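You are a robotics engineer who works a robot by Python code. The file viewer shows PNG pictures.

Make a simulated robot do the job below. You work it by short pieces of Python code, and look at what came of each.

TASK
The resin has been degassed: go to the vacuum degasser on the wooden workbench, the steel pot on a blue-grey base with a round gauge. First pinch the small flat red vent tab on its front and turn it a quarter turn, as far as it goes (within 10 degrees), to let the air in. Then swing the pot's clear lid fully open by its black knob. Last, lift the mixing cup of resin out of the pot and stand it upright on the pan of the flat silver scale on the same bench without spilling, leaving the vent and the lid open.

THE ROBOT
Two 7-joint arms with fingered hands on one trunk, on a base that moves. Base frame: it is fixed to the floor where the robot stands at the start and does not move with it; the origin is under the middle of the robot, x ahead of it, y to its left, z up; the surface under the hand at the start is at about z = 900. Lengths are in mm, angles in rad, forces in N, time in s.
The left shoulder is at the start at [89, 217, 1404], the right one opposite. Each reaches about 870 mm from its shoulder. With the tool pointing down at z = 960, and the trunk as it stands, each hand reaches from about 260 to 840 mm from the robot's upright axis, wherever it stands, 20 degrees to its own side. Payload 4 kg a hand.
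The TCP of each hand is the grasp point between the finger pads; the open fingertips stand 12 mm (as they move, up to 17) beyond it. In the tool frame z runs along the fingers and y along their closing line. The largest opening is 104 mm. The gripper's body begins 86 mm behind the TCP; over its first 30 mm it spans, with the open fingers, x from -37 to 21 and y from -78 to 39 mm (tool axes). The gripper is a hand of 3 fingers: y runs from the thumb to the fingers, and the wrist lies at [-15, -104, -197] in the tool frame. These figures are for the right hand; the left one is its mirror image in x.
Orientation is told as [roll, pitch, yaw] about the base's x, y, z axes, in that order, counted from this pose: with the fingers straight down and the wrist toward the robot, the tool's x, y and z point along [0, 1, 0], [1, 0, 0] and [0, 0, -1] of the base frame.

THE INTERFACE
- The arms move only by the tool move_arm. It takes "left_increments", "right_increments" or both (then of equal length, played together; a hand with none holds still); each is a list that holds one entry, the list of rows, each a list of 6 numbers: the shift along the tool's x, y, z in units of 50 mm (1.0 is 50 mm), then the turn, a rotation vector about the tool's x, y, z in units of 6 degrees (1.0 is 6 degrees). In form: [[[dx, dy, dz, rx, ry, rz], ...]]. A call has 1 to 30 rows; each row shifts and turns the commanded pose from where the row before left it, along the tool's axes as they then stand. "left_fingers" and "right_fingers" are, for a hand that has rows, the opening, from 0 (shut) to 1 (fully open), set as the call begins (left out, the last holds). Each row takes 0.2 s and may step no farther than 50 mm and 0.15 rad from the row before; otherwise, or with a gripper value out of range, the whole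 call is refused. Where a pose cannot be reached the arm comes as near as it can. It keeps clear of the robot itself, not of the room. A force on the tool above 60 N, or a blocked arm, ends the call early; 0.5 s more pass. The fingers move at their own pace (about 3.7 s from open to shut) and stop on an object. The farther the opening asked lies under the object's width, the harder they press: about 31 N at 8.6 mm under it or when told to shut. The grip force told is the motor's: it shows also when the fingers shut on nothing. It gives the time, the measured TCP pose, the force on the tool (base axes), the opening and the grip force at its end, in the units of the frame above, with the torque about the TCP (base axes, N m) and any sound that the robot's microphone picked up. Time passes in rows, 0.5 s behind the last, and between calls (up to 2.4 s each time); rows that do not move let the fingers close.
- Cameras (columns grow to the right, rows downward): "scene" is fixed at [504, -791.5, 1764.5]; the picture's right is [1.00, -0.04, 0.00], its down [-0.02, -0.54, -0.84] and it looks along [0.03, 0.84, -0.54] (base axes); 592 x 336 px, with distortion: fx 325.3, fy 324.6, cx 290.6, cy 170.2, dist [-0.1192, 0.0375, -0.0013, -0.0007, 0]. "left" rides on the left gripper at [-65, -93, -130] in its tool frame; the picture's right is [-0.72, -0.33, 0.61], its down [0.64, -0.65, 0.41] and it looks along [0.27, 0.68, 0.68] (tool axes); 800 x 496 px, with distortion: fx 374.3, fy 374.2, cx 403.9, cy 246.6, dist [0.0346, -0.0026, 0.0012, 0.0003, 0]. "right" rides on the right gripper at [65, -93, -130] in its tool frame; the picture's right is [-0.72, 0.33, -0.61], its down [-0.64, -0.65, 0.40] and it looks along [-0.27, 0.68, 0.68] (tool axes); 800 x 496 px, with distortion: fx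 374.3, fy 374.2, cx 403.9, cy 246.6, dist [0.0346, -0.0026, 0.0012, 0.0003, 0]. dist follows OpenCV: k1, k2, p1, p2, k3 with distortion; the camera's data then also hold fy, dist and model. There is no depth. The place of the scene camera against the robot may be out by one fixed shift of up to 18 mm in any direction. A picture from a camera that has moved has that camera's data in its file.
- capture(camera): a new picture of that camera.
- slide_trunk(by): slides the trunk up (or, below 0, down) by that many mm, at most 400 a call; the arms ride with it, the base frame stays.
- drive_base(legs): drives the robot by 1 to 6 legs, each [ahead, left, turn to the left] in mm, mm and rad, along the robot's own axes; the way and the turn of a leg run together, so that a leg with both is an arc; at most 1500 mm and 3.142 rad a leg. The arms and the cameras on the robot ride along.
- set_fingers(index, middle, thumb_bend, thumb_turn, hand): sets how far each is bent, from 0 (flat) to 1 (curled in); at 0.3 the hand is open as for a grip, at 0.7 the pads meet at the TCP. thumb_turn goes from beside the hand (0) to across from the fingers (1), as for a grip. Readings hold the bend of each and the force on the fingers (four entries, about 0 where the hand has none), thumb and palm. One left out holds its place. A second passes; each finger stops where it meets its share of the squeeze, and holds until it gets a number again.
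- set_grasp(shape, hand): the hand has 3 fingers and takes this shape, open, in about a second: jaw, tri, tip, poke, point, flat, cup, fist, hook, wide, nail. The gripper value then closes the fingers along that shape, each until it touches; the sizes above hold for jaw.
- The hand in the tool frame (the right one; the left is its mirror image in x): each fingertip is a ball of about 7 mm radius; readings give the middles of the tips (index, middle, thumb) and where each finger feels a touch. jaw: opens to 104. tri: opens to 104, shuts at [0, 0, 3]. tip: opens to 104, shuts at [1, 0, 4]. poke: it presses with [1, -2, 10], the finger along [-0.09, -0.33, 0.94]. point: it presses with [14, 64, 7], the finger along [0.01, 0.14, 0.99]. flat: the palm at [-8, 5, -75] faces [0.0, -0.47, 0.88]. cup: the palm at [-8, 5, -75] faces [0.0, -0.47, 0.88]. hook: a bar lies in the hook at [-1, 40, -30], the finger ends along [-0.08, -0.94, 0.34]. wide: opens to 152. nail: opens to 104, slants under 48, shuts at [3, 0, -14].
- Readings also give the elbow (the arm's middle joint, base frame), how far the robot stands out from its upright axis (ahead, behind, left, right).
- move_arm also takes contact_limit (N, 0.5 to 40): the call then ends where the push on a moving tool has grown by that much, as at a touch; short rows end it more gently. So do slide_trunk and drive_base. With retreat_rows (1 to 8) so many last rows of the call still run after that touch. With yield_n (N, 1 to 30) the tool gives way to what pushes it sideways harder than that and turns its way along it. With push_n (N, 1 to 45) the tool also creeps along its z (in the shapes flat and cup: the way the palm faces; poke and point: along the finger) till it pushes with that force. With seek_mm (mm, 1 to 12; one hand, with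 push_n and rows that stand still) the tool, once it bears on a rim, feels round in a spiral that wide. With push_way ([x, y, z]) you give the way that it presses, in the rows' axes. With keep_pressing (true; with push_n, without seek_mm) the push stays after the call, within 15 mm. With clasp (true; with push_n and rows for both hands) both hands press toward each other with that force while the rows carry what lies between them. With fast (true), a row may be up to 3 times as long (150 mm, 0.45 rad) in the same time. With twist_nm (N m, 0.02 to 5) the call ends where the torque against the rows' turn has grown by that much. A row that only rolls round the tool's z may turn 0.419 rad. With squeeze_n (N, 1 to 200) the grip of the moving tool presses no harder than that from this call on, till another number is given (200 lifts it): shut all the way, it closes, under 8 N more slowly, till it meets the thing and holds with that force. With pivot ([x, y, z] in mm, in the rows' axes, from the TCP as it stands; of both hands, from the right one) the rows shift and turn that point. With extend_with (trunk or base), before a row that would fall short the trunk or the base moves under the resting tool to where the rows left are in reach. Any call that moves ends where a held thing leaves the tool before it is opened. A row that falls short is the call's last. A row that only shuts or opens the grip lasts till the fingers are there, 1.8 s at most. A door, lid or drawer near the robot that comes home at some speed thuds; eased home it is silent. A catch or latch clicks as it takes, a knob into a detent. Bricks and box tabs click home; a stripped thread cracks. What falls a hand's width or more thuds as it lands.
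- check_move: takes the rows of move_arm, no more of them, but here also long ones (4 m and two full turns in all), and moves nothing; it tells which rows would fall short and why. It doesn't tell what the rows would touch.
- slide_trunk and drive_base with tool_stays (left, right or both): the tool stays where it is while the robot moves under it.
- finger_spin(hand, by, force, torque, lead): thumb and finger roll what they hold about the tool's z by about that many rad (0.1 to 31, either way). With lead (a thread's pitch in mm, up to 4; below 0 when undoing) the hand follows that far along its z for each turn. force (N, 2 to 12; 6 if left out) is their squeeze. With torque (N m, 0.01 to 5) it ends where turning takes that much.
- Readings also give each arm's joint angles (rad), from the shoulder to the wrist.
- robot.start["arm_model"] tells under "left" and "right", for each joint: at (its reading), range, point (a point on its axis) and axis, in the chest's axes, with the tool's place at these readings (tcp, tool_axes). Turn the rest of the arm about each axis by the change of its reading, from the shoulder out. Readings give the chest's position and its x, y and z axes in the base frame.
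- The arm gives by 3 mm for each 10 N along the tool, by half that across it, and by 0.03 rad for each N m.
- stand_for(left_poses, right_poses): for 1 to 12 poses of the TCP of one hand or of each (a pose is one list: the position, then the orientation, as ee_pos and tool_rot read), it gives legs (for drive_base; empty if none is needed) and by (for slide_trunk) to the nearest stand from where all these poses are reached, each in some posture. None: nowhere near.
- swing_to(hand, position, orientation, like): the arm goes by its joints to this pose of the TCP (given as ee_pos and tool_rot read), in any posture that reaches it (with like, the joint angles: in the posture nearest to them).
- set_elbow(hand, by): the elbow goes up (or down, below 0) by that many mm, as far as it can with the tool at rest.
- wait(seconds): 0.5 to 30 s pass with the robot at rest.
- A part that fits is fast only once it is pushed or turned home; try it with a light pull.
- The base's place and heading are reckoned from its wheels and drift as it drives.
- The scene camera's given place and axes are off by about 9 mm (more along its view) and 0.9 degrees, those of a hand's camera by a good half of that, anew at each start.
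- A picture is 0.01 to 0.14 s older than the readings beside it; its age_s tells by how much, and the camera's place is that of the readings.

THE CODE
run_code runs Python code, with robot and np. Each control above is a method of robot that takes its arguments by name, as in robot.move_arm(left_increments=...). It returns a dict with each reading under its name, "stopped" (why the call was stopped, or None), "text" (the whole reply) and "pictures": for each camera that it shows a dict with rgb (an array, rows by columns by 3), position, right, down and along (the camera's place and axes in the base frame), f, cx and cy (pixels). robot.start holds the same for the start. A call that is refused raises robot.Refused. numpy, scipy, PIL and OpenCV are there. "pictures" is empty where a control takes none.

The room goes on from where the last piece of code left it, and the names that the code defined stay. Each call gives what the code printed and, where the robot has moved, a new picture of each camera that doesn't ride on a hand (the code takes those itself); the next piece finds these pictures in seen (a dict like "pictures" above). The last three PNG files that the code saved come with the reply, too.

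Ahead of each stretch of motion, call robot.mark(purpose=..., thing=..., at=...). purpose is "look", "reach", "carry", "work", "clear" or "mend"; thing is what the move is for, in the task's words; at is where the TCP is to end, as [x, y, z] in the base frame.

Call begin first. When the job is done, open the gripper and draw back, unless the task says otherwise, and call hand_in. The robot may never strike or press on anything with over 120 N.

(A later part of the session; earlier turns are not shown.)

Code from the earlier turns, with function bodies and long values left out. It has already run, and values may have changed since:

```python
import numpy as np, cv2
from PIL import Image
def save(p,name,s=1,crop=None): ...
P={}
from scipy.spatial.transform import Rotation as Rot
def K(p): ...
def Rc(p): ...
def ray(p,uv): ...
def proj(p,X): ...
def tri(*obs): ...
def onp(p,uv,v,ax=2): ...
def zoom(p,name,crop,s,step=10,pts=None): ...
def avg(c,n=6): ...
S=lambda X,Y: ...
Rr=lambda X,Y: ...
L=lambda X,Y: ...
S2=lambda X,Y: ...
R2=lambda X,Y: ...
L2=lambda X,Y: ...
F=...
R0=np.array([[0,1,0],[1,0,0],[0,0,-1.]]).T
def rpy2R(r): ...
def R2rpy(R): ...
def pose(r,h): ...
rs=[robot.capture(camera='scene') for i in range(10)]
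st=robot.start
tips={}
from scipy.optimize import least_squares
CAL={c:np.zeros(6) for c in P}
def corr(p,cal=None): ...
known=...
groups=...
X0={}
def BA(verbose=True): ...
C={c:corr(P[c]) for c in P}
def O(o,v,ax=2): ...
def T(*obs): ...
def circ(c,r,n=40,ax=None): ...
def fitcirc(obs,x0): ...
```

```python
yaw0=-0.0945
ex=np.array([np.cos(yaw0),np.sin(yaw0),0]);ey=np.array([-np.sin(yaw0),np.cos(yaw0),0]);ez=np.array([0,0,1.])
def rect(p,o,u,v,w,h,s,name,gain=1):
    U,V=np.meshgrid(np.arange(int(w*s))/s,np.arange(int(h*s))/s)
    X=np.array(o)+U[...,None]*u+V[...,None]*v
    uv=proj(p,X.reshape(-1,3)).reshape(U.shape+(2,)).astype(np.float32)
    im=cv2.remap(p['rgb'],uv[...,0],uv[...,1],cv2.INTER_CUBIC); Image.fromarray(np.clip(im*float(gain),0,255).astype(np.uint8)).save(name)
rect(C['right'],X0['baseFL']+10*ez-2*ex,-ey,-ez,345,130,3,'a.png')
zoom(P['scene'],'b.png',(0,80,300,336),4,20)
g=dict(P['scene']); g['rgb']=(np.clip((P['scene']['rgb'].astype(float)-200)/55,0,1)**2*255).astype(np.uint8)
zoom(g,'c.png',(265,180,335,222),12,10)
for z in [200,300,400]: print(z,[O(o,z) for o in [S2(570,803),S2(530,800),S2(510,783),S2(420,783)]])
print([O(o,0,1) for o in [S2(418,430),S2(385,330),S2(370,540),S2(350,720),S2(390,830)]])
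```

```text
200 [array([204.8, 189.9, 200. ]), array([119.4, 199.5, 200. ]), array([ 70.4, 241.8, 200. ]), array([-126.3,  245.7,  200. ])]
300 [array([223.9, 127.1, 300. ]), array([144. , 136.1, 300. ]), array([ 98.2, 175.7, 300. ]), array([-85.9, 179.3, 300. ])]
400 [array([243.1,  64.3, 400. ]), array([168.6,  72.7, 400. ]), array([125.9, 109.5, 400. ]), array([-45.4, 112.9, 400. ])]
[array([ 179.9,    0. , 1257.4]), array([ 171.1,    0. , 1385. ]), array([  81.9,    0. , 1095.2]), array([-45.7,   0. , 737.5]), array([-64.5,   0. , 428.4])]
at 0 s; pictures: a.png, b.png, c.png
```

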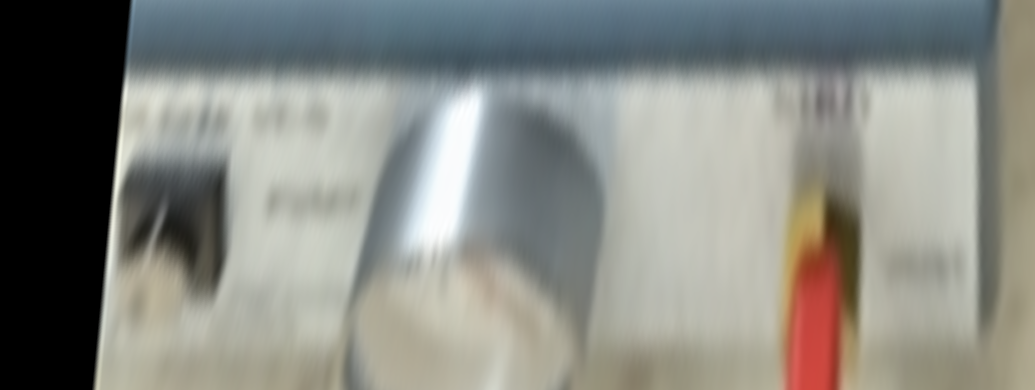

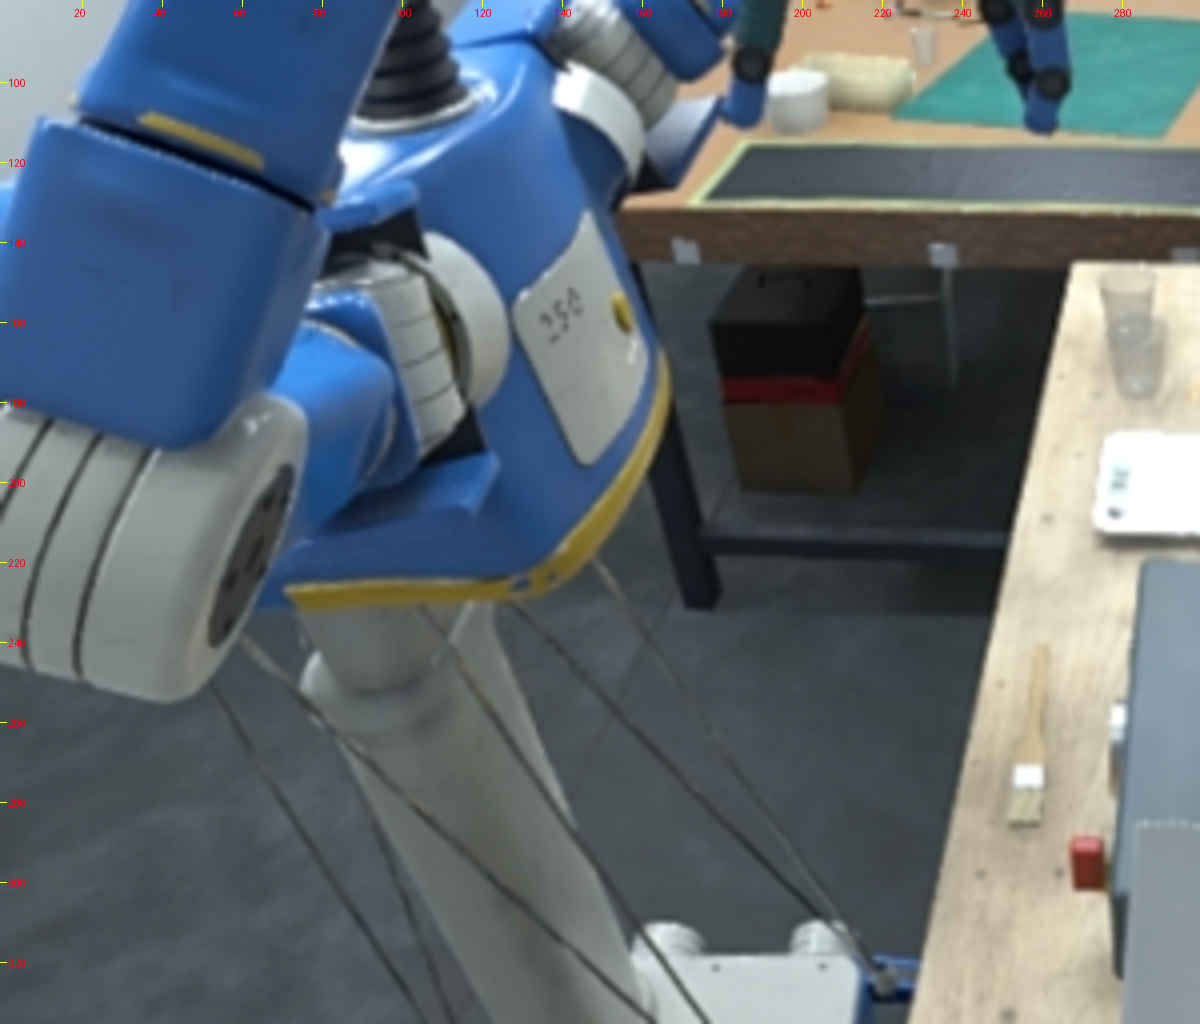

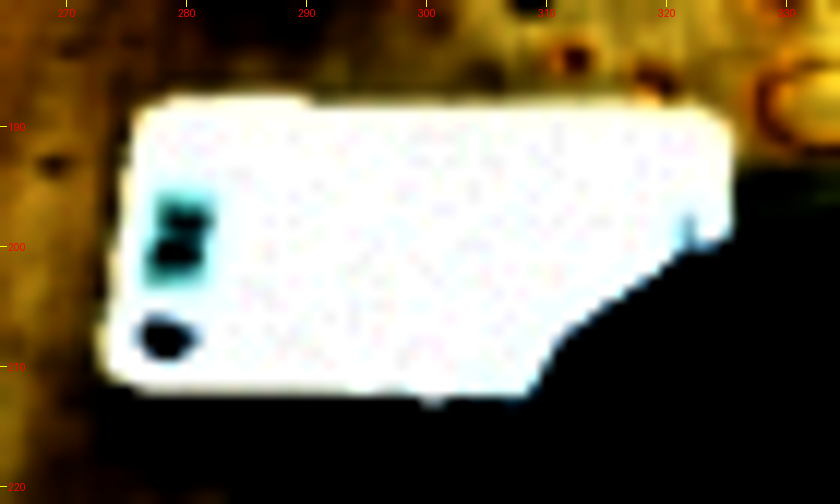

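```python
AM=st['arm_model']
def rodr(a,t):
    Kx=np.array([[0,-a[2],a[1]],[a[2],0,-a[0]],[-a[1],a[0],0]]); return np.eye(3)+np.sin(t)*Kx+(1-np.cos(t))*Kx@Kx
for h in AM:
    AM[h]['A']=[np.array(a)/np.linalg.norm(a) for a in AM[h]['axis']]; AM[h]['Pp']=np.array(AM[h]['point'])
    U,_,Vt=np.linalg.svd(np.array(AM[h]['tool_axes']).T); AM[h]['R']=U@Vt
def FK(h,q,ch):
    m=AM[h];R=ch[1].copy();t=np.array(ch[0],float);pts=[];axs=[]
    for i in range(7):
        pts.append(R@m['Pp'][i]+t);axs.append(R@m['A'][i])
        Ri=rodr(m['A'][i],q[i]-m['at'][i]); t=t+R@(m['Pp'][i]-Ri@m['Pp'][i]); R=R@Ri
    return R@np.array(m['tcp'])+t,R@m['R'],np.array(pts),np.array(axs)
def IK(h,p,R,q0,ch,it=60,center=0.0):
    q=np.array(q0,float);rg=np.array(AM[h]['range']);mid=rg.mean(1);hw=(rg[:,1]-rg[:,0])/2
    for k in range(it):
        pp,RR,pts,axs=FK(h,q,ch); e=np.r_[(p-pp)/300,Rot.from_matrix(R@RR.T).as_rotvec()]
        if np.linalg.norm(e)<1e-4 and not center: break
        J=np.vstack([np.cross(axs,pp-pts).T/300,axs.T]); Ji=J.T@np.linalg.inv(J@J.T+1e-3*np.eye(6))
        dq=Ji@e
        if center and k<it-8: dq+=(np.eye(7)-Ji@J)@(-center*((q-mid)/hw)**5/hw)
        n=np.abs(dq).max(); q=np.clip(q+dq*min(1,.3/max(n,1e-9)),rg[:,0]+.03,rg[:,1]-.03)
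    return q,np.linalg.norm(e[:3])*300,np.linalg.norm(e[3:])
def chest(r): return np.array(r['chest position']),np.array(r['chest axes']).T
ch0=chest(st)
def frame(z,y):
    z=np.array(z,float)/np.linalg.norm(z); y=np.array(y,float); y=y-z*(y@z); y/=np.linalg.norm(y); return np.stack([np.cross(y,z),y,z],1)
def interp(p0,R0_,p1,R1,n):
    rv=Rot.from_matrix(R0_.T@R1).as_rotvec(); return [(p0+(p1-p0)*t,R0_@Rot.from_rotvec(rv*t).as_matrix()) for t in np.arange(1,n+1)/n]
def rows(p,R,path):
    out=[]
    for p1,R1 in path:
        out.append(list(R.T@(p1-p)/50)+list(Rot.from_matrix(R.T@R1).as_rotvec()/np.radians(6))); p,R=p1,R1
    return [[float(v) for v in r] for r in out]
def sim(h,path,q,ch,every=1,center=.3):
    for i,(p,R) in enumerate(path):
        q,ep,er=IK(h,p,R,q,ch,25,center); pts=FK(h,q,ch)[2]
        if i%every==0 or i==len(path)-1: print(i,p.round(),q.round(2),round(ep,1),round(er,3),'el',pts[3].round(),'wr',pts[5].round())
    return q
print(FK('right',st['right_joint angles'],ch0)[0])
tab=np.array([467,-217,967.])
for tilt in [0,20,35]:
    a=np.radians(tilt); Rg=frame(np.cos(a)*ex-np.sin(a)*ez,-ey)
    p0,Rs=pose(st,'right'); pre=tab-80*Rg[:,2]
    path=interp(p0,Rs,pre,Rg,12)+[(tab,Rg)]+[(tab,rodr(ex,t)@Rg) for t in np.radians([30,60,90])]
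    print('tilt',tilt); sim('right',path,st['right_joint angles'],ch0,3)
    print(robot.check_move(right_increments=[rows(p0,Rs,path)])['text'])
```

```text
[ 410.918 -295.664 1565.979]
tilt 0
0 [ 414. -289. 1516.] [ 1.57  1.82 -0.61  2.09 -1.33  1.62 -2.21] 0.0 0.0 el [ 124. -515. 1512.] wr [ 287. -311. 1698.]
3 [ 407. -268. 1366.] [ 1.46  2.46 -1.04  2.48 -1.87  0.81 -1.4 ] 157.9 0.324 el [ -65. -477. 1506.] wr [ 234. -369. 1555.]
6 [ 399. -246. 1216.] [ 0.59  1.51 -2.54  2.48 -2.83  1.98  1.21] 553.8 1.572 el [ 132. -539. 1349.] wr [   1. -325. 1149.]
9 [ 392. -224. 1067.] [ 1.58 -0.11 -2.54  2.23 -2.05  1.98  1.88] 69.0 0.253 el [ 377.  -88. 1331.] wr [ 159.  -85. 1095.]
12 [ 467. -217.  967.] [ 1.25  0.09 -2.54  1.58 -2.33  1.98  1.65] 22.6 0.116 el [ 375. -177. 1248.] wr [280. -74. 958.]
15 [ 467. -217.  967.] [ 1.52  0.39 -2.54  2.11 -2.83  1.48  2.97] 16.9 0.178 el [ 408. -243. 1358.] wr [ 274. -142. 1084.]
right hand would fall short: row 3, 4, 5, 6, 7, 8, 9, 10, 11, 12, 13, 14, 15, 16 (row 3: joint 2, 4 at its end (1 is at the shoulder); short by 6.0 mm and 0.017 rad; another posture of the arm reaches the last pose; with extend_with the robot looks for a place from which the rows are in reach)
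right fingertips at the last pose, as now bent (base frame): [[467.0, -223.0, 910.0], [469.0, -206.0, 909.0], [466.0, -217.0, 1027.0]]
tilt 20
0 [ 414. -289. 1518.] [ 1.64  1.78 -0.67  2.07 -1.34  1.67 -2.2 ] 0.0 0.0 el [ 135. -513. 1515.] wr [ 292. -306. 1704.]
3 [ 408. -268. 1375.] [ 1.22  2.28 -0.68  2.48 -1.7   1.02 -1.4 ] 90.1 0.199 el [  -6. -490. 1534.] wr [ 259. -312. 1567.]
6 [ 402. -246. 1232.] [ 1.08  2.54 -1.62  2.48 -2.83  1.28 -0.22] 418.2 0.955 el [ -66. -455. 1543.] wr [ 208. -455. 1375.]
9 [ 396. -224. 1090.] [ 1.72  0.2  -2.54  2.44 -2.27  1.95  1.51] 15.9 0.046 el [ 407. -165. 1405.] wr [ 200. -127. 1162.]
12 [ 467. -217.  967.] [ 1.42  0.18 -2.54  1.83 -2.29  1.82  1.46] 1.0 0.003 el [ 398. -187. 1308.] wr [ 287.  -94. 1021.]
15 [ 467. -217.  967.] [ 1.5   0.57 -2.54  2.23 -2.83  1.41  2.79] 64.5 0.587 el [ 400. -298. 1368.] wr [ 260. -175. 1106.]
right hand would fall short: row 4, 5, 6, 7, 8, 9, 10, 11, 12, 13, 14, 15, 16 (row 4: joint 2, 4 at its end (1 is at the shoulder); short by 37.0 mm and 0.122 rad; another posture of the arm reaches the last pose; with extend_with the robot looks for a place from which the rows are in reach)
right fingertips at the last pose, as now bent (base frame): [[469.0, -223.0, 910.0], [465.0, -206.0, 909.0], [466.0, -217.0, 1027.0]]
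tilt 35
0 [ 415. -289. 1519.] [ 1.69  1.76 -0.72  2.05 -1.35  1.71 -2.2 ] 0.0 0.0 el [ 142. -511. 1518.] wr [ 296. -302. 1708.]
3 [ 411. -268. 1381.] [ 1.18  2.08 -0.55  2.48 -1.64  1.27 -1.43] 44.8 0.111 el [  52. -510. 1522.] wr [ 272. -280. 1566.]
6 [ 408. -247. 1243.] [ 0.4   1.56 -0.39  2.48 -2.55  1.87 -0.69] 163.3 0.455 el [ 146. -538. 1380.] wr [ 335. -278. 1377.]
9 [ 404. -225. 1105.] [ 1.8   0.52 -2.44  2.48 -2.34  1.84  1.1 ] 19.8 0.059 el [ 403. -249. 1463.] wr [ 248. -131. 1207.]
12 [ 467. -217.  967.] [ 1.53  0.28 -2.48  1.94 -2.26  1.64  1.25] 0.0 0.0 el [ 408. -207. 1352.] wr [ 307.  -97. 1068.]
15 [ 467. -217.  967.] [-0.13  1.03 -0.66  2.05 -2.83  0.39  0.62] 16.0 0.193 el [  57. -489. 1194.] wr [ 287. -300. 1072.]
right hand would fall short: row 4, 5, 6, 7, 8, 9, 10, 11, 12, 13, 14, 15, 16 (row 4: joint 4 at its end (1 is at the shoulder); short by 19.0 mm and 0.07 rad; another posture of the arm reaches the last pose; with extend_with the robot looks for a place from which the rows are in reach)
right fingertips at the last pose, as now bent (base frame): [[470.0, -220.0, 910.0], [462.0, -205.0, 909.0], [466.0, -216.0, 1027.0]]
at 0 s; pictures: scene
```

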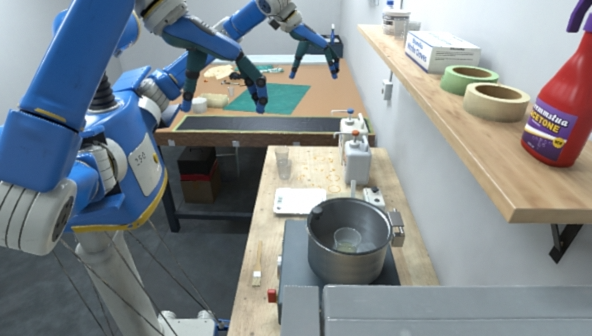

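```python
import time
rng=np.random.default_rng(0)
def margin(h,q):
    rg=np.array(AM[h]['range']); return np.minimum(q-rg[:,0],rg[:,1]-q).min()
def sols(h,p,R,ch,n=14):
    rg=np.array(AM[h]['range']); out=[]
    for i in range(n):
        q,ep,er=IK(h,p,R,rg.mean(1)+(rg[:,1]-rg[:,0])*rng.uniform(-.4,.4,7),ch,50,.3)
        if ep<1 and er<.01 and all(np.abs(q-o).max()>.4 for o in out): out.append(q)
    return sorted(out,key=lambda q:-margin(h,q))
def chs(dx=0,dy=0,dz=0,yaw=0): return ch0[0]+[dx,dy,dz],rodr(ez,yaw)@ch0[1]
t=time.time()
for dz in [0,-150]:
  for tilt in [0,25]:
    a=np.radians(tilt); Rg=frame(np.cos(a)*ex-np.sin(a)*ez,-ey)
    for turn in [0,90]:
        print('dz',dz,'tilt',tilt,'turn',turn)
        for q in sols('right',tab,rodr(ex,np.radians(turn))@Rg,chs(dz=dz)):
            pts=FK('right',q,chs(dz=dz))[2]; print('   ',q.round(2),round(margin('right',q),2),pts[3].round(),pts[5].round())
print(time.time()-t)
```

```text
dz 0 tilt 0 turn 0
    [-0.14  0.25 -0.72  1.59  1.64  1.43  0.25] 0.57 [  45. -284. 1060.] [280. -95. 952.]
    [ 0.08  0.44 -1.03  1.6  -1.22 -1.72 -2.83] 0.17 [ 110. -337. 1077.] [280. -95. 952.]
    [-0.3  -0.01 -0.44  1.58 -1.82 -1.12 -2.86] 0.14 [  -1. -205. 1061.] [280. -95. 952.]
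dz 0 tilt 0 turn 90
    [-0.01  0.8  -0.87  2.11 -0.43 -1.11 -1.79] 0.4 [  85. -437. 1135.] [ 272. -183. 1071.]
    [ 1.11  0.86 -2.16  2.11 -0.19 -1.45 -0.77] 0.4 [ 335. -405. 1295.] [ 272. -183. 1071.]
    [-0.2   0.6  -0.64  2.1   2.71  0.99  1.07] 0.16 [  28. -390. 1103.] [ 272. -183. 1071.]
    [-0.51 -0.3  -0.08  2.08 -0.11 -0.69  2.94] 0.06 [ -43. -121. 1090.] [ 272. -183. 1071.]
dz 0 tilt 25 turn 0
    [-0.27  0.1  -0.54  1.87  1.9   1.28 -0.41] 0.5 [   6. -240. 1060.] [ 292.  -96. 1037.]
    [-0.26  0.11 -0.54  1.87 -1.23 -1.29  2.74] 0.26 [   8. -243. 1060.] [ 292.  -96. 1037.]
    [ 1.41  0.28 -2.46  1.88 -2.35  1.82  1.34] 0.11 [ 402. -216. 1314.] [ 292.  -96. 1037.]
dz 0 tilt 25 turn 90
    [-0.44  0.04  0.01  2.08  0.55 -0.85  2.52] 0.44 [ -43. -232. 1073.] [ 276. -269. 1071.]
    [ 0.8   1.21 -1.85  2.11 -0.6  -0.86 -1.13] 0.4 [ 236. -493. 1298.] [ 276. -269. 1071.]
    [ 0.53  1.23 -1.52  2.11  2.6   0.77  1.81] 0.26 [ 190. -506. 1271.] [ 276. -269. 1071.]
    [-0.44  0.13 -0.04  2.08 -2.61  0.8  -0.52] 0.25 [ -45. -258. 1075.] [ 276. -269. 1071.]
    [-0.38  0.51 -0.28  2.08 -2.79  0.63  0.03] 0.07 [ -27. -371. 1105.] [ 276. -269. 1071.]
dz -150 tilt 0 turn 0
    [-0.19  0.26 -0.66  2.1   1.7   1.41 -0.22] 0.42 [  27. -288.  913.] [280. -95. 952.]
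    [-0.24  0.19 -0.62  2.09 -1.48 -1.32  2.91] 0.09 [  13. -268.  911.] [280. -95. 952.]
dz -150 tilt 0 turn 90
    [-0.39 -0.32 -0.17  2.48 -0.24 -1.19  2.97] 0.03 [ -10. -115.  933.] [ 272. -183. 1071.]
dz -150 tilt 25 turn 0
    [-0.22  0.02 -0.53  2.28  1.96  1.43 -0.88] 0.24 [  23. -214.  907.] [ 293.  -96. 1037.]
    [-0.22  0.03 -0.53  2.28 -1.18 -1.44  2.26] 0.24 [  25. -217.  907.] [ 292.  -96. 1037.]
    [ 1.94  0.28 -2.49  2.29 -2.08  1.67  1.45] 0.07 [ 396. -166. 1333.] [ 292.  -96. 1037.]
    [ 1.94  0.28 -2.49  2.29  1.07 -1.66 -1.69] 0.07 [ 396. -166. 1333.] [ 293.  -96. 1037.]
dz -150 tilt 25 turn 90
    [-0.3  -0.03  0.11  2.47  0.44 -1.36  2.71] 0.04 [   3. -217.  910.] [ 276. -269. 1071.]
    [-0.28  0.72 -0.17  2.47 -2.71  1.02  0.3 ] 0.04 [  12. -430.  985.] [ 276. -269. 1071.]
1.964623212814331
at 0 s; pictures: none, as the robot has not moved
```

```python
zoom(P['scene'],'a.png',(440,130,592,300),6,10)
zoom(P['right'],'b.png',(390,0,590,200),5,10)
zoom(P['left'],'c.png',(200,0,440,180),5,10)
```

```text
at 0 s; pictures: a.png, b.png, c.png
```

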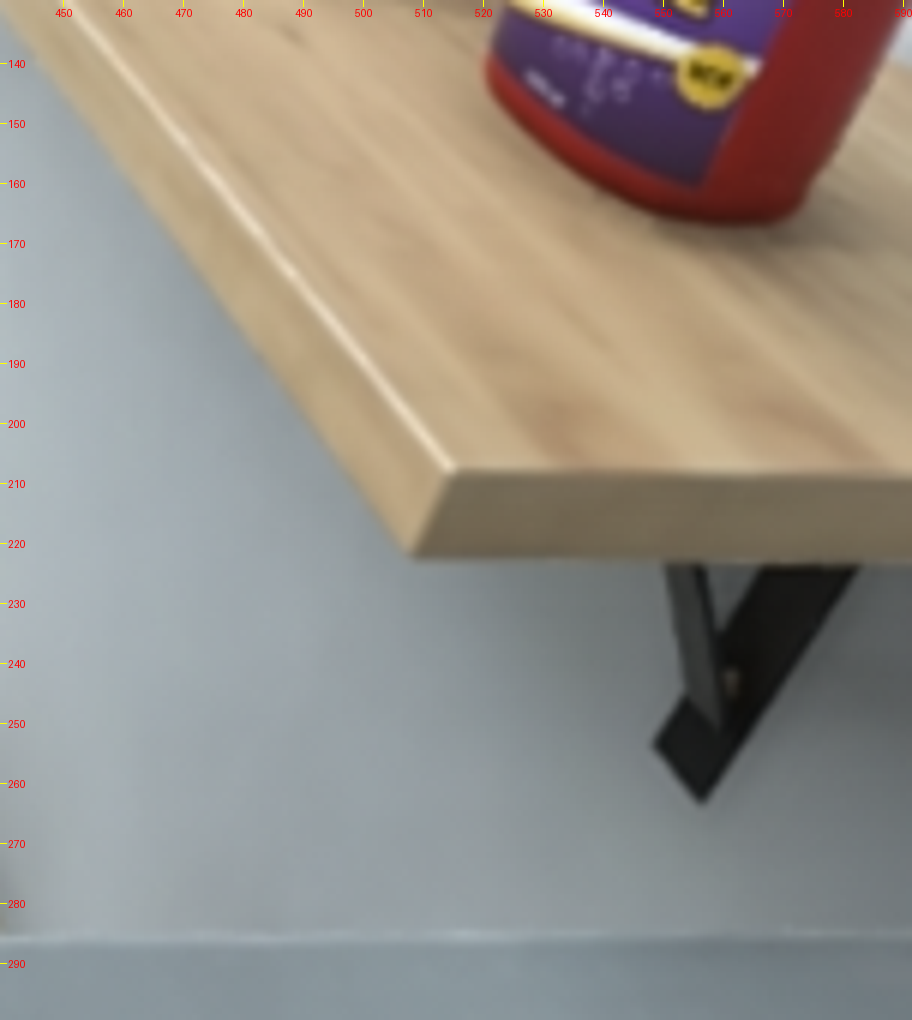

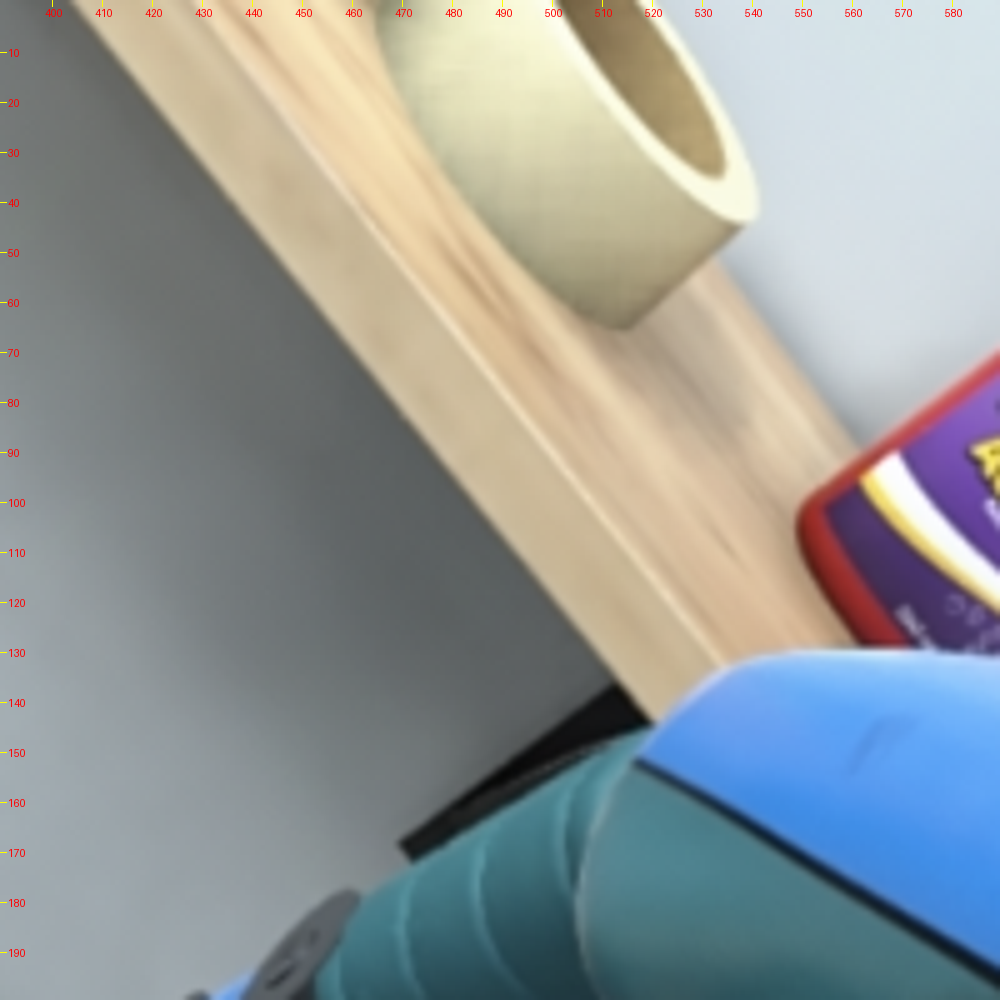

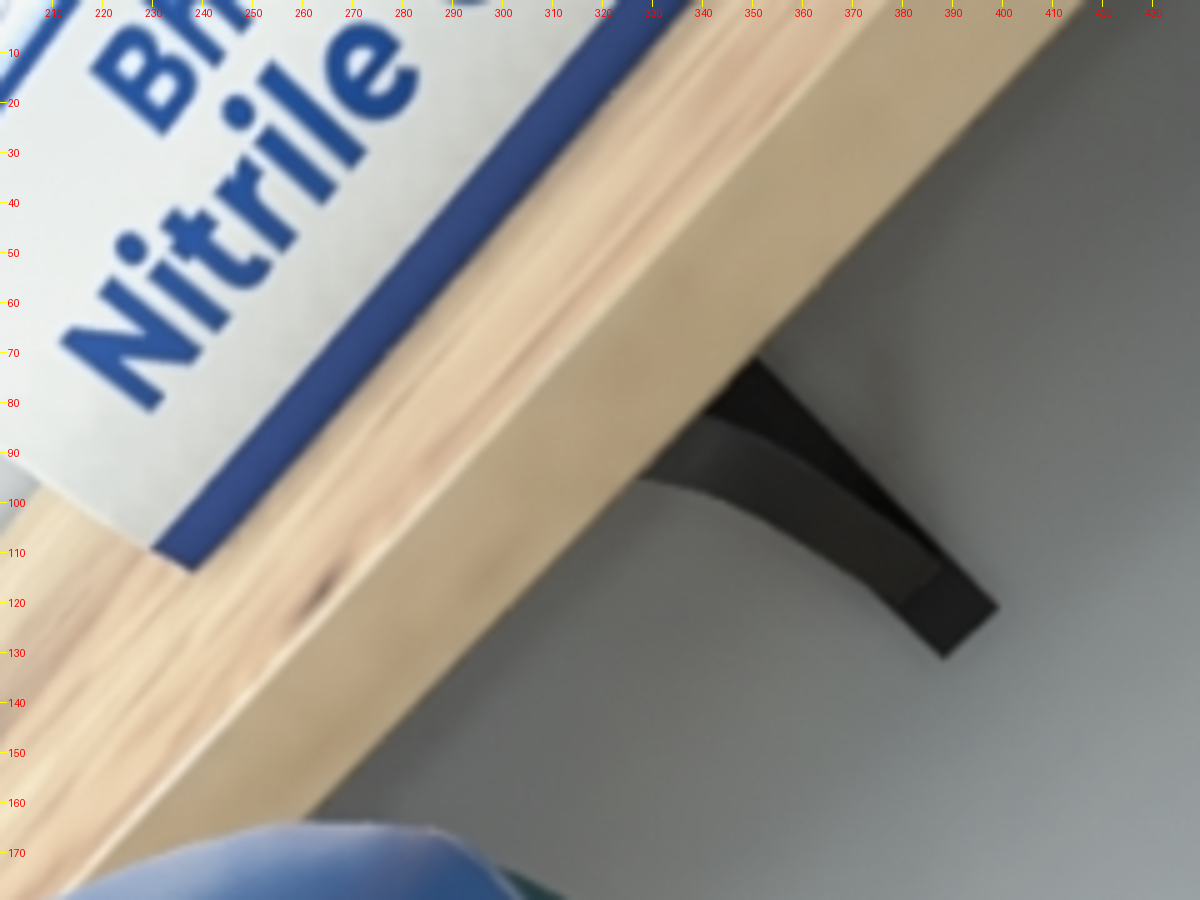

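```python
def Z(p,x0,y0,s): return lambda X,Y:(p,(x0+X/s-.5,y0+Y/s-.5))
sa=Z(P['scene'],440,130,6); rb=Z(P['right'],390,0,5); lc=Z(P['left'],200,0,5)
H=(X0['pinL']+X0['pinR'])/2
D=lambda X:np.array([(X-H)@ex,(X-H)@ey,X[2]]).round(1)
def Opl(o,n,pt):
    a,d=ray(corr(o[0]),o[1]); return a+d*((pt-a)@n)/(d@n)
print(H)
b,e=T(sa(653,744),rb(398,843)); print('bracket R',b,e,D(b))
print('wall',[D(O(o,900)) for o in [S2(965,372),S2(1098,710),R2(602,447)]])
wall=H+183*ex
print([D(Opl(o,ex,wall)) for o in [sa(653,744),sa(703,805),lc(998,606),lc(943,659)]])
for z in [1530,1535,1540,1545]:
    print(z,[D(O(o,z))[:2] for o in [sa(452,470),sa(80,25),rb(240,60),rb(715,655),lc(860,20),lc(100,852)]])
for z in [1505,1510,1515]:
    print(z,[D(O(o,z))[:2] for o in [sa(410,560),sa(0,15),rb(70,0),rb(655,722),lc(1085,0),lc(300,820)]])
print('cabinet foot',D(O(R2(602,447),900)),D(O(R2(530,590),900)))
for z in [1440,1460,1480]: print([D(O(o,z)) for o in [S2(710,715),S2(812,715),S2(1478,716),R2(878,620)]])
print('knob',D(X0['knob']),'pot',D(np.array([689,-127,1150])),'tab',D(tab),'robot',D(np.zeros(3)))
zoom(P['right'],'a.png',(140,180,200,230),16,10)
zoom(P['scene'],'b.png',(298,192,338,232),20,10)
```

```text
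[ 820.635 -138.923 1162.371]
bracket R [ 981.  -433.6 1328.9] [0.4, 0.4] [ 187.5 -278.2 1328.9]
wall [array([182.2, 887.9, 900. ]), array([181.3,  -7.5, 900. ]), array([ 189.7, -464.5,  900. ])]
[array([ 183. , -282.1, 1332.6]), array([ 183. , -306.3, 1333.2]), array([ 183. ,  228.5, 1329.2]), array([ 183. ,  251.6, 1328.6])]
1530 [array([ -20., -397.]), array([ -22.3, -211.9]), array([ -6.3, -72.9]), array([  -2.7, -249.4]), array([-11. , 150.8]), array([-11.5, 341.1])]
1535 [array([ -25.2, -403.3]), array([ -27.6, -222.3]), array([-21.1, -75.2]), array([ -17.7, -246.1]), array([-26.7, 150.3]), array([-27.2, 331. ])]
1540 [array([ -30.4, -409.5]), array([ -32.8, -232.6]), array([-36.1, -77.4]), array([ -32.8, -242.9]), array([-42.4, 149.8]), array([-42.8, 321.1])]
1545 [array([ -35.8, -415.6]), array([ -38.1, -243. ]), array([-50.9, -79.7]), array([ -47.7, -239.6]), array([-58.1, 149.4]), array([-58.5, 311.2])]
1505 [array([ -17.2, -394.1]), array([ -18.6, -154.8]), array([  3.7, -33.5]), array([   6.4, -256.6]), array([ -1.6, 123.6]), array([ -1.8, 318.7])]
1510 [array([ -22. , -399.7]), array([ -23.3, -165.3]), array([ -9.4, -36.4]), array([  -6.8, -253.6]), array([-14.5, 124.3]), array([-14.7, 311.6])]
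1515 [array([ -26.8, -405.3]), array([ -28.1, -175.7]), array([-22.6, -39.5]), array([ -20. , -250.6]), array([-27.5, 125. ]), array([-27.6, 304.5])]
cabinet foot [ 189.7 -464.5  900. ] [-113.  -479.8  900. ]
[array([-278.3, -435.1, 1440. ]), array([-231. , -433.4, 1440. ]), array([  92. , -434.4, 1440. ]), array([-195. , -521.3, 1440. ])]
[array([-276.9, -450.3, 1460. ]), array([-232.6, -448.7, 1460. ]), array([  69.7, -449.7, 1460. ]), array([-217.9, -491.1, 1460. ])]
[array([-275.5, -465.6, 1480. ]), array([-234.2, -464. , 1480. ]), array([  47.6, -465. , 1480. ]), array([-240.8, -461. , 1480. ])]
knob [-222.2   -0.  1196.4] pot [-132.2   -0.6 1150. ] tab [-344.7 -111.1  967. ] robot [-830.1   60.9    0. ]
at 0 s; pictures: a.png, b.png
```

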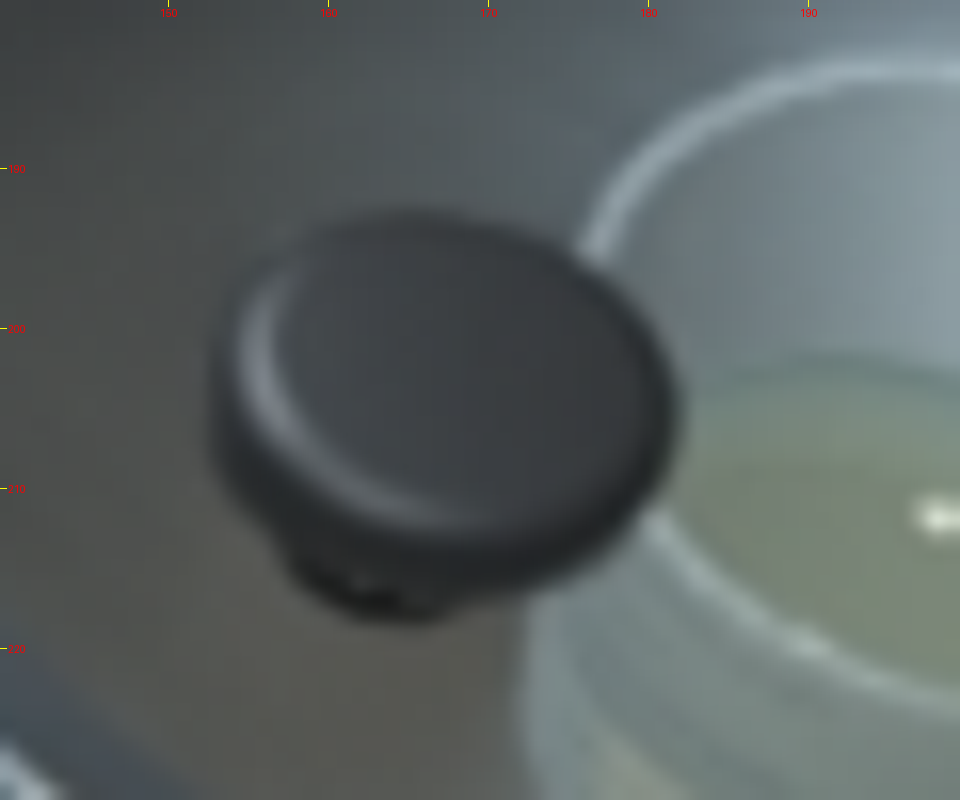

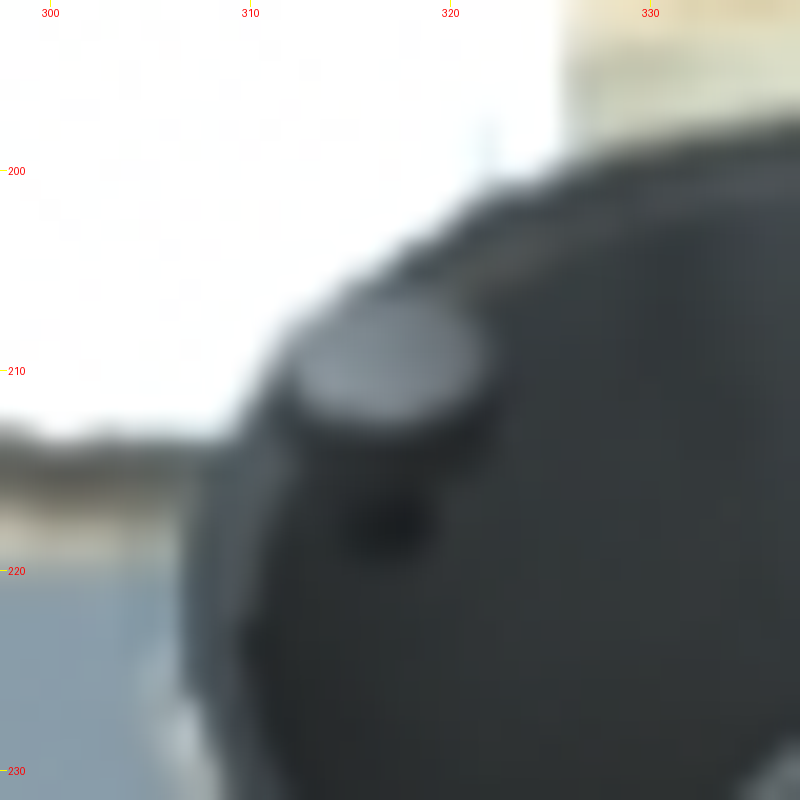

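```python
from scipy.interpolate import CubicSpline
from scipy.spatial.transform import RotationSpline
def spline(way,step=42,astep=.13,n=None):
    ps=np.array([w[0] for w in way],float); Rs_=Rot.from_matrix([w[1] for w in way])
    d=[max(np.linalg.norm(ps[i+1]-ps[i])/step,(Rs_[i].inv()*Rs_[i+1]).magnitude()/astep) for i in range(len(way)-1)]
    t=np.r_[0,np.cumsum(d)]; cs=CubicSpline(t,ps,bc_type='natural'); rs_=RotationSpline(t,Rs_)
    tt=np.linspace(0,t[-1],400); pp=cs(tt); rr=rs_(tt)
    s=np.r_[0,np.cumsum(np.maximum(np.linalg.norm(np.diff(pp,axis=0),axis=1)/step,(rr[:-1].inv()*rr[1:]).magnitude()/astep))]
    n=n or int(np.ceil(s[-1])); tk=np.interp(np.arange(1,n+1)/n*s[-1],s,tt)
    return list(zip(cs(tk),rs_(tk).as_matrix()))
p0,Rs=pose(st,'right')
def slerp(A,B,t): return A@Rot.from_rotvec(Rot.from_matrix(A.T@B).as_rotvec()*t).as_matrix()
Rg=frame(ex,-ey); pre=tab-70*ex+5*ez
for mid,f in [([520,-330,1290],.45),([560,-320,1340],.65),([490,-330,1230],.3)]:
    path=spline([(p0,Rs),(mid,slerp(Rs,Rg,f)),(pre,Rg)]); n=len(path)
    path+=[(tab,Rg)]+[(tab,rodr(ex,t)@Rg) for t in np.radians([25,50,75,100])]
    print(mid,n); sim('right',path,st['right_joint angles'],ch0,2,.05)
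    print(robot.check_move(right_increments=[rows(p0,Rs,path)])['text'])
```

```text
[520, -330, 1290] 17
0 [ 435. -305. 1530.] [ 1.56  1.72 -0.6   1.95 -1.38  1.7  -2.32] 0.0 0.0 el [ 154. -511. 1511.] wr [ 315. -324. 1717.]
2 [ 472. -319. 1457.] [ 1.29  1.99 -0.68  2.17 -1.46  1.19 -2.12] 0.0 0.0 el [  75. -517. 1511.] wr [ 322. -343. 1622.]
4 [ 501. -329. 1384.] [ 1.12  2.11 -0.85  2.35 -1.86  0.81 -1.64] 0.0 0.0 el [  47. -510. 1519.] wr [ 325. -349. 1521.]
6 [ 518. -332. 1312.] [ 0.99  2.05 -1.04  2.48 -2.6   0.79 -0.9 ] 0.0 0.0 el [  69. -518. 1507.] wr [ 321. -340. 1418.]
8 [ 518. -323. 1242.] [ 0.45  1.81 -0.79  2.48 -2.83  1.14 -0.43] 57.6 0.321 el [ 114. -535. 1446.] wr [ 316. -321. 1317.]
10 [ 501. -303. 1172.] [ 0.56  1.53 -1.23  2.48 -2.83  1.66 -0.18] 165.0 0.755 el [ 160. -534. 1362.] wr [ 284. -274. 1219.]
12 [ 472. -276. 1103.] [ 1.6   0.59 -2.54  2.3  -2.83  1.98  1.16] 50.2 0.206 el [ 402. -294. 1401.] wr [ 266. -171. 1137.]
14 [ 436. -244. 1037.] [ 1.46  0.12 -2.54  2.04 -2.3   1.98  1.71] 61.4 0.261 el [ 397. -166. 1315.] wr [ 225.  -93. 1053.]
16 [ 397. -210.  972.] [ 1.25 -0.07 -2.54  1.71 -2.08  1.98  1.89] 50.0 0.239 el [ 359. -129. 1240.] wr [203. -38. 975.]
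18 [ 467. -217.  967.] [ 1.32  0.21 -2.51  1.76 -2.44  1.88  1.95] 0.0 0.0 el [ 391. -205. 1280.] wr [280. -98. 997.]
20 [ 467. -217.  967.] [ 1.47  0.4  -2.54  2.06 -2.83  1.54  2.68] 5.4 0.041 el [ 406. -250. 1342.] wr [ 276. -146. 1067.]
21 [ 467. -217.  967.] [ 1.49  0.5  -2.54  2.16 -2.83  1.47  2.97] 42.0 0.334 el [ 404. -279. 1359.] wr [ 269. -165. 1090.]
right hand would fall short: row 8, 9, 10, 11, 12, 13, 14, 15, 16, 17, 18, 19, 20, 21, 22 (row 8: joint 4, 5 at its end (1 is at the shoulder); short by 5.0 mm and 0.017 rad; another posture of the arm reaches the last pose; with extend_with the robot looks for a place from which the rows are in reach)
right fingertips at the last pose, as now bent (base frame): [[468.0, -213.0, 910.0], [470.0, -196.0, 912.0], [465.0, -227.0, 1026.0]]
[560, -320, 1340] 21
0 [ 437. -302. 1549.] [ 1.64  1.67 -0.62  1.9  -1.4   1.77 -2.32] 0.0 0.0 el [ 170. -505. 1516.] wr [ 316. -322. 1736.]
2 [ 475. -312. 1517.] [ 1.48  1.83 -0.66  2.03 -1.47  1.43 -2.13] 0.0 0.0 el [ 123. -517. 1507.] wr [ 324. -336. 1680.]
4 [ 508. -320. 1483.] [ 1.34  1.95 -0.73  2.17 -1.65  1.13 -1.82] 0.0 0.0 el [  89. -519. 1507.] wr [ 331. -339. 1618.]
6 [ 536. -325. 1444.] [ 1.22  1.99 -0.81  2.3  -2.02  0.95 -1.35] 0.0 0.0 el [  80. -519. 1507.] wr [ 338. -332. 1549.]
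8 [ 555. -326. 1398.] [ 1.08  1.93 -0.88  2.41 -2.5   1.02 -0.79] 0.0 0.0 el [ 101. -523. 1494.] wr [ 344. -314. 1471.]
10 [ 560. -319. 1335.] [ 0.84  1.72 -0.9   2.48 -2.83  1.32 -0.39] 24.2 0.119 el [ 149. -531. 1443.] wr [ 342. -282. 1379.]
12 [ 541. -302. 1256.] [ 1.19  1.5  -1.61  2.48 -2.83  1.76  0.04] 104.4 0.48 el [ 220. -512. 1420.] wr [ 328. -243. 1280.]
14 [ 511. -281. 1182.] [ 1.79  0.77 -2.54  2.37 -2.83  1.98  1.07] 19.9 0.082 el [ 381. -329. 1475.] wr [ 305. -186. 1197.]
16 [ 475. -258. 1111.] [ 1.66  0.32 -2.54  2.21 -2.43  1.98  1.58] 47.8 0.196 el [ 411. -208. 1398.] wr [ 269. -125. 1121.]
18 [ 437. -234. 1041.] [ 1.48  0.07 -2.54  1.99 -2.17  1.98  1.81] 48.8 0.21 el [ 394. -150. 1316.] wr [ 233.  -80. 1047.]
20 [ 397. -210.  972.] [ 1.25 -0.07 -2.54  1.71 -2.08  1.98  1.89] 50.0 0.239 el [ 359. -129. 1240.] wr [203. -38. 975.]
22 [ 467. -217.  967.] [ 1.32  0.21 -2.51  1.76 -2.44  1.88  1.95] 0.0 0.0 el [ 391. -205. 1280.] wr [280. -98. 997.]
24 [ 467. -217.  967.] [ 1.47  0.4  -2.54  2.06 -2.83  1.54  2.68] 5.4 0.041 el [ 406. -250. 1342.] wr [ 276. -146. 1067.]
25 [ 467. -217.  967.] [ 1.49  0.5  -2.54  2.16 -2.83  1.47  2.97] 42.0 0.334 el [ 404. -279. 1359.] wr [ 269. -165. 1090.]
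right hand would fall short: row 11, 12, 13, 14, 15, 16, 17, 18, 19, 20, 21, 22, 23, 24, 25, 26 (row 11: joint 4, 5 at its end (1 is at the shoulder); short by 15.0 mm and 0.052 rad; another posture of the arm reaches the last pose; with extend_with the robot looks for a place from which the rows are in reach)
right fingertips at the last pose, as now bent (base frame): [[468.0, -214.0, 910.0], [470.0, -197.0, 912.0], [465.0, -228.0, 1026.0]]
[490, -330, 1230] 20
0 [ 427. -303. 1526.] [ 1.58  1.71 -0.61  1.96 -1.36  1.74 -2.35] 0.0 0.0 el [ 157. -510. 1511.] wr [ 314. -321. 1718.]
2 [ 449. -315. 1446.] [ 1.33  1.97 -0.67  2.17 -1.38  1.3  -2.26] 0.0 0.0 el [  82. -518. 1509.] wr [ 320. -336. 1628.]
4 [ 468. -325. 1366.] [ 1.17  2.11 -0.84  2.34 -1.6   0.91 -2.06] 0.0 0.0 el [  46. -511. 1518.] wr [ 323. -348. 1535.]
6 [ 484. -331. 1285.] [ 1.    2.11 -1.02  2.45 -2.16  0.68 -1.54] 0.0 0.0 el [  53. -513. 1516.] wr [ 321. -353. 1436.]
8 [ 491. -328. 1203.] [ 0.76  1.96 -1.14  2.48 -2.83  0.79 -0.79] 18.6 0.152 el [  92. -527. 1484.] wr [ 309. -348. 1328.]
10 [ 485. -315. 1141.] [-0.03  1.58 -0.54  2.48 -2.83  1.13 -0.65] 95.1 0.548 el [  91. -545. 1363.] wr [ 278. -313. 1241.]
12 [ 472. -297. 1094.] [ 0.16  1.42 -1.02  2.48 -2.83  1.58 -0.38] 199.1 0.945 el [ 114. -535. 1306.] wr [ 238. -269. 1175.]
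14 [ 454. -275. 1055.] [ 1.51  0.51 -2.54  2.25 -2.83  1.98  1.12] 61.6 0.239 el [ 404. -279. 1367.] wr [ 250. -163. 1110.]
16 [ 433. -251. 1021.] [ 1.4   0.22 -2.54  2.06 -2.51  1.98  1.53] 70.1 0.305 el [ 398. -200. 1303.] wr [ 221. -114. 1050.]
18 [ 410. -225.  988.] [ 1.31 -0.   -2.54  1.83 -2.18  1.98  1.81] 57.5 0.263 el [ 373. -143. 1261.] wr [205. -60. 999.]
20 [ 467. -217.  967.] [ 1.25  0.09 -2.54  1.58 -2.33  1.98  1.65] 22.5 0.116 el [ 375. -178. 1248.] wr [280. -75. 958.]
22 [ 467. -217.  967.] [ 1.37  0.35 -2.47  1.93 -2.66  1.73  2.24] 0.0 0.0 el [ 399. -243. 1308.] wr [ 278. -120. 1037.]
24 [ 467. -217.  967.] [ 1.49  0.5  -2.54  2.16 -2.83  1.47  2.97] 42.0 0.334 el [ 404. -279. 1359.] wr [ 269. -165. 1090.]
right hand would fall short: row 9, 10, 11, 12, 13, 14, 15, 16, 17, 18, 19, 20, 21, 22, 23, 24, 25 (row 9: joint 4, 5 at its end (1 is at the shoulder); short by 13.0 mm and 0.035 rad; another posture of the arm reaches the last pose; with extend_with the robot looks for a place from which the rows are in reach)
right fingertips at the last pose, as now bent (base frame): [[468.0, -214.0, 910.0], [470.0, -197.0, 912.0], [466.0, -228.0, 1026.0]]
at 0 s; pictures: scene
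```

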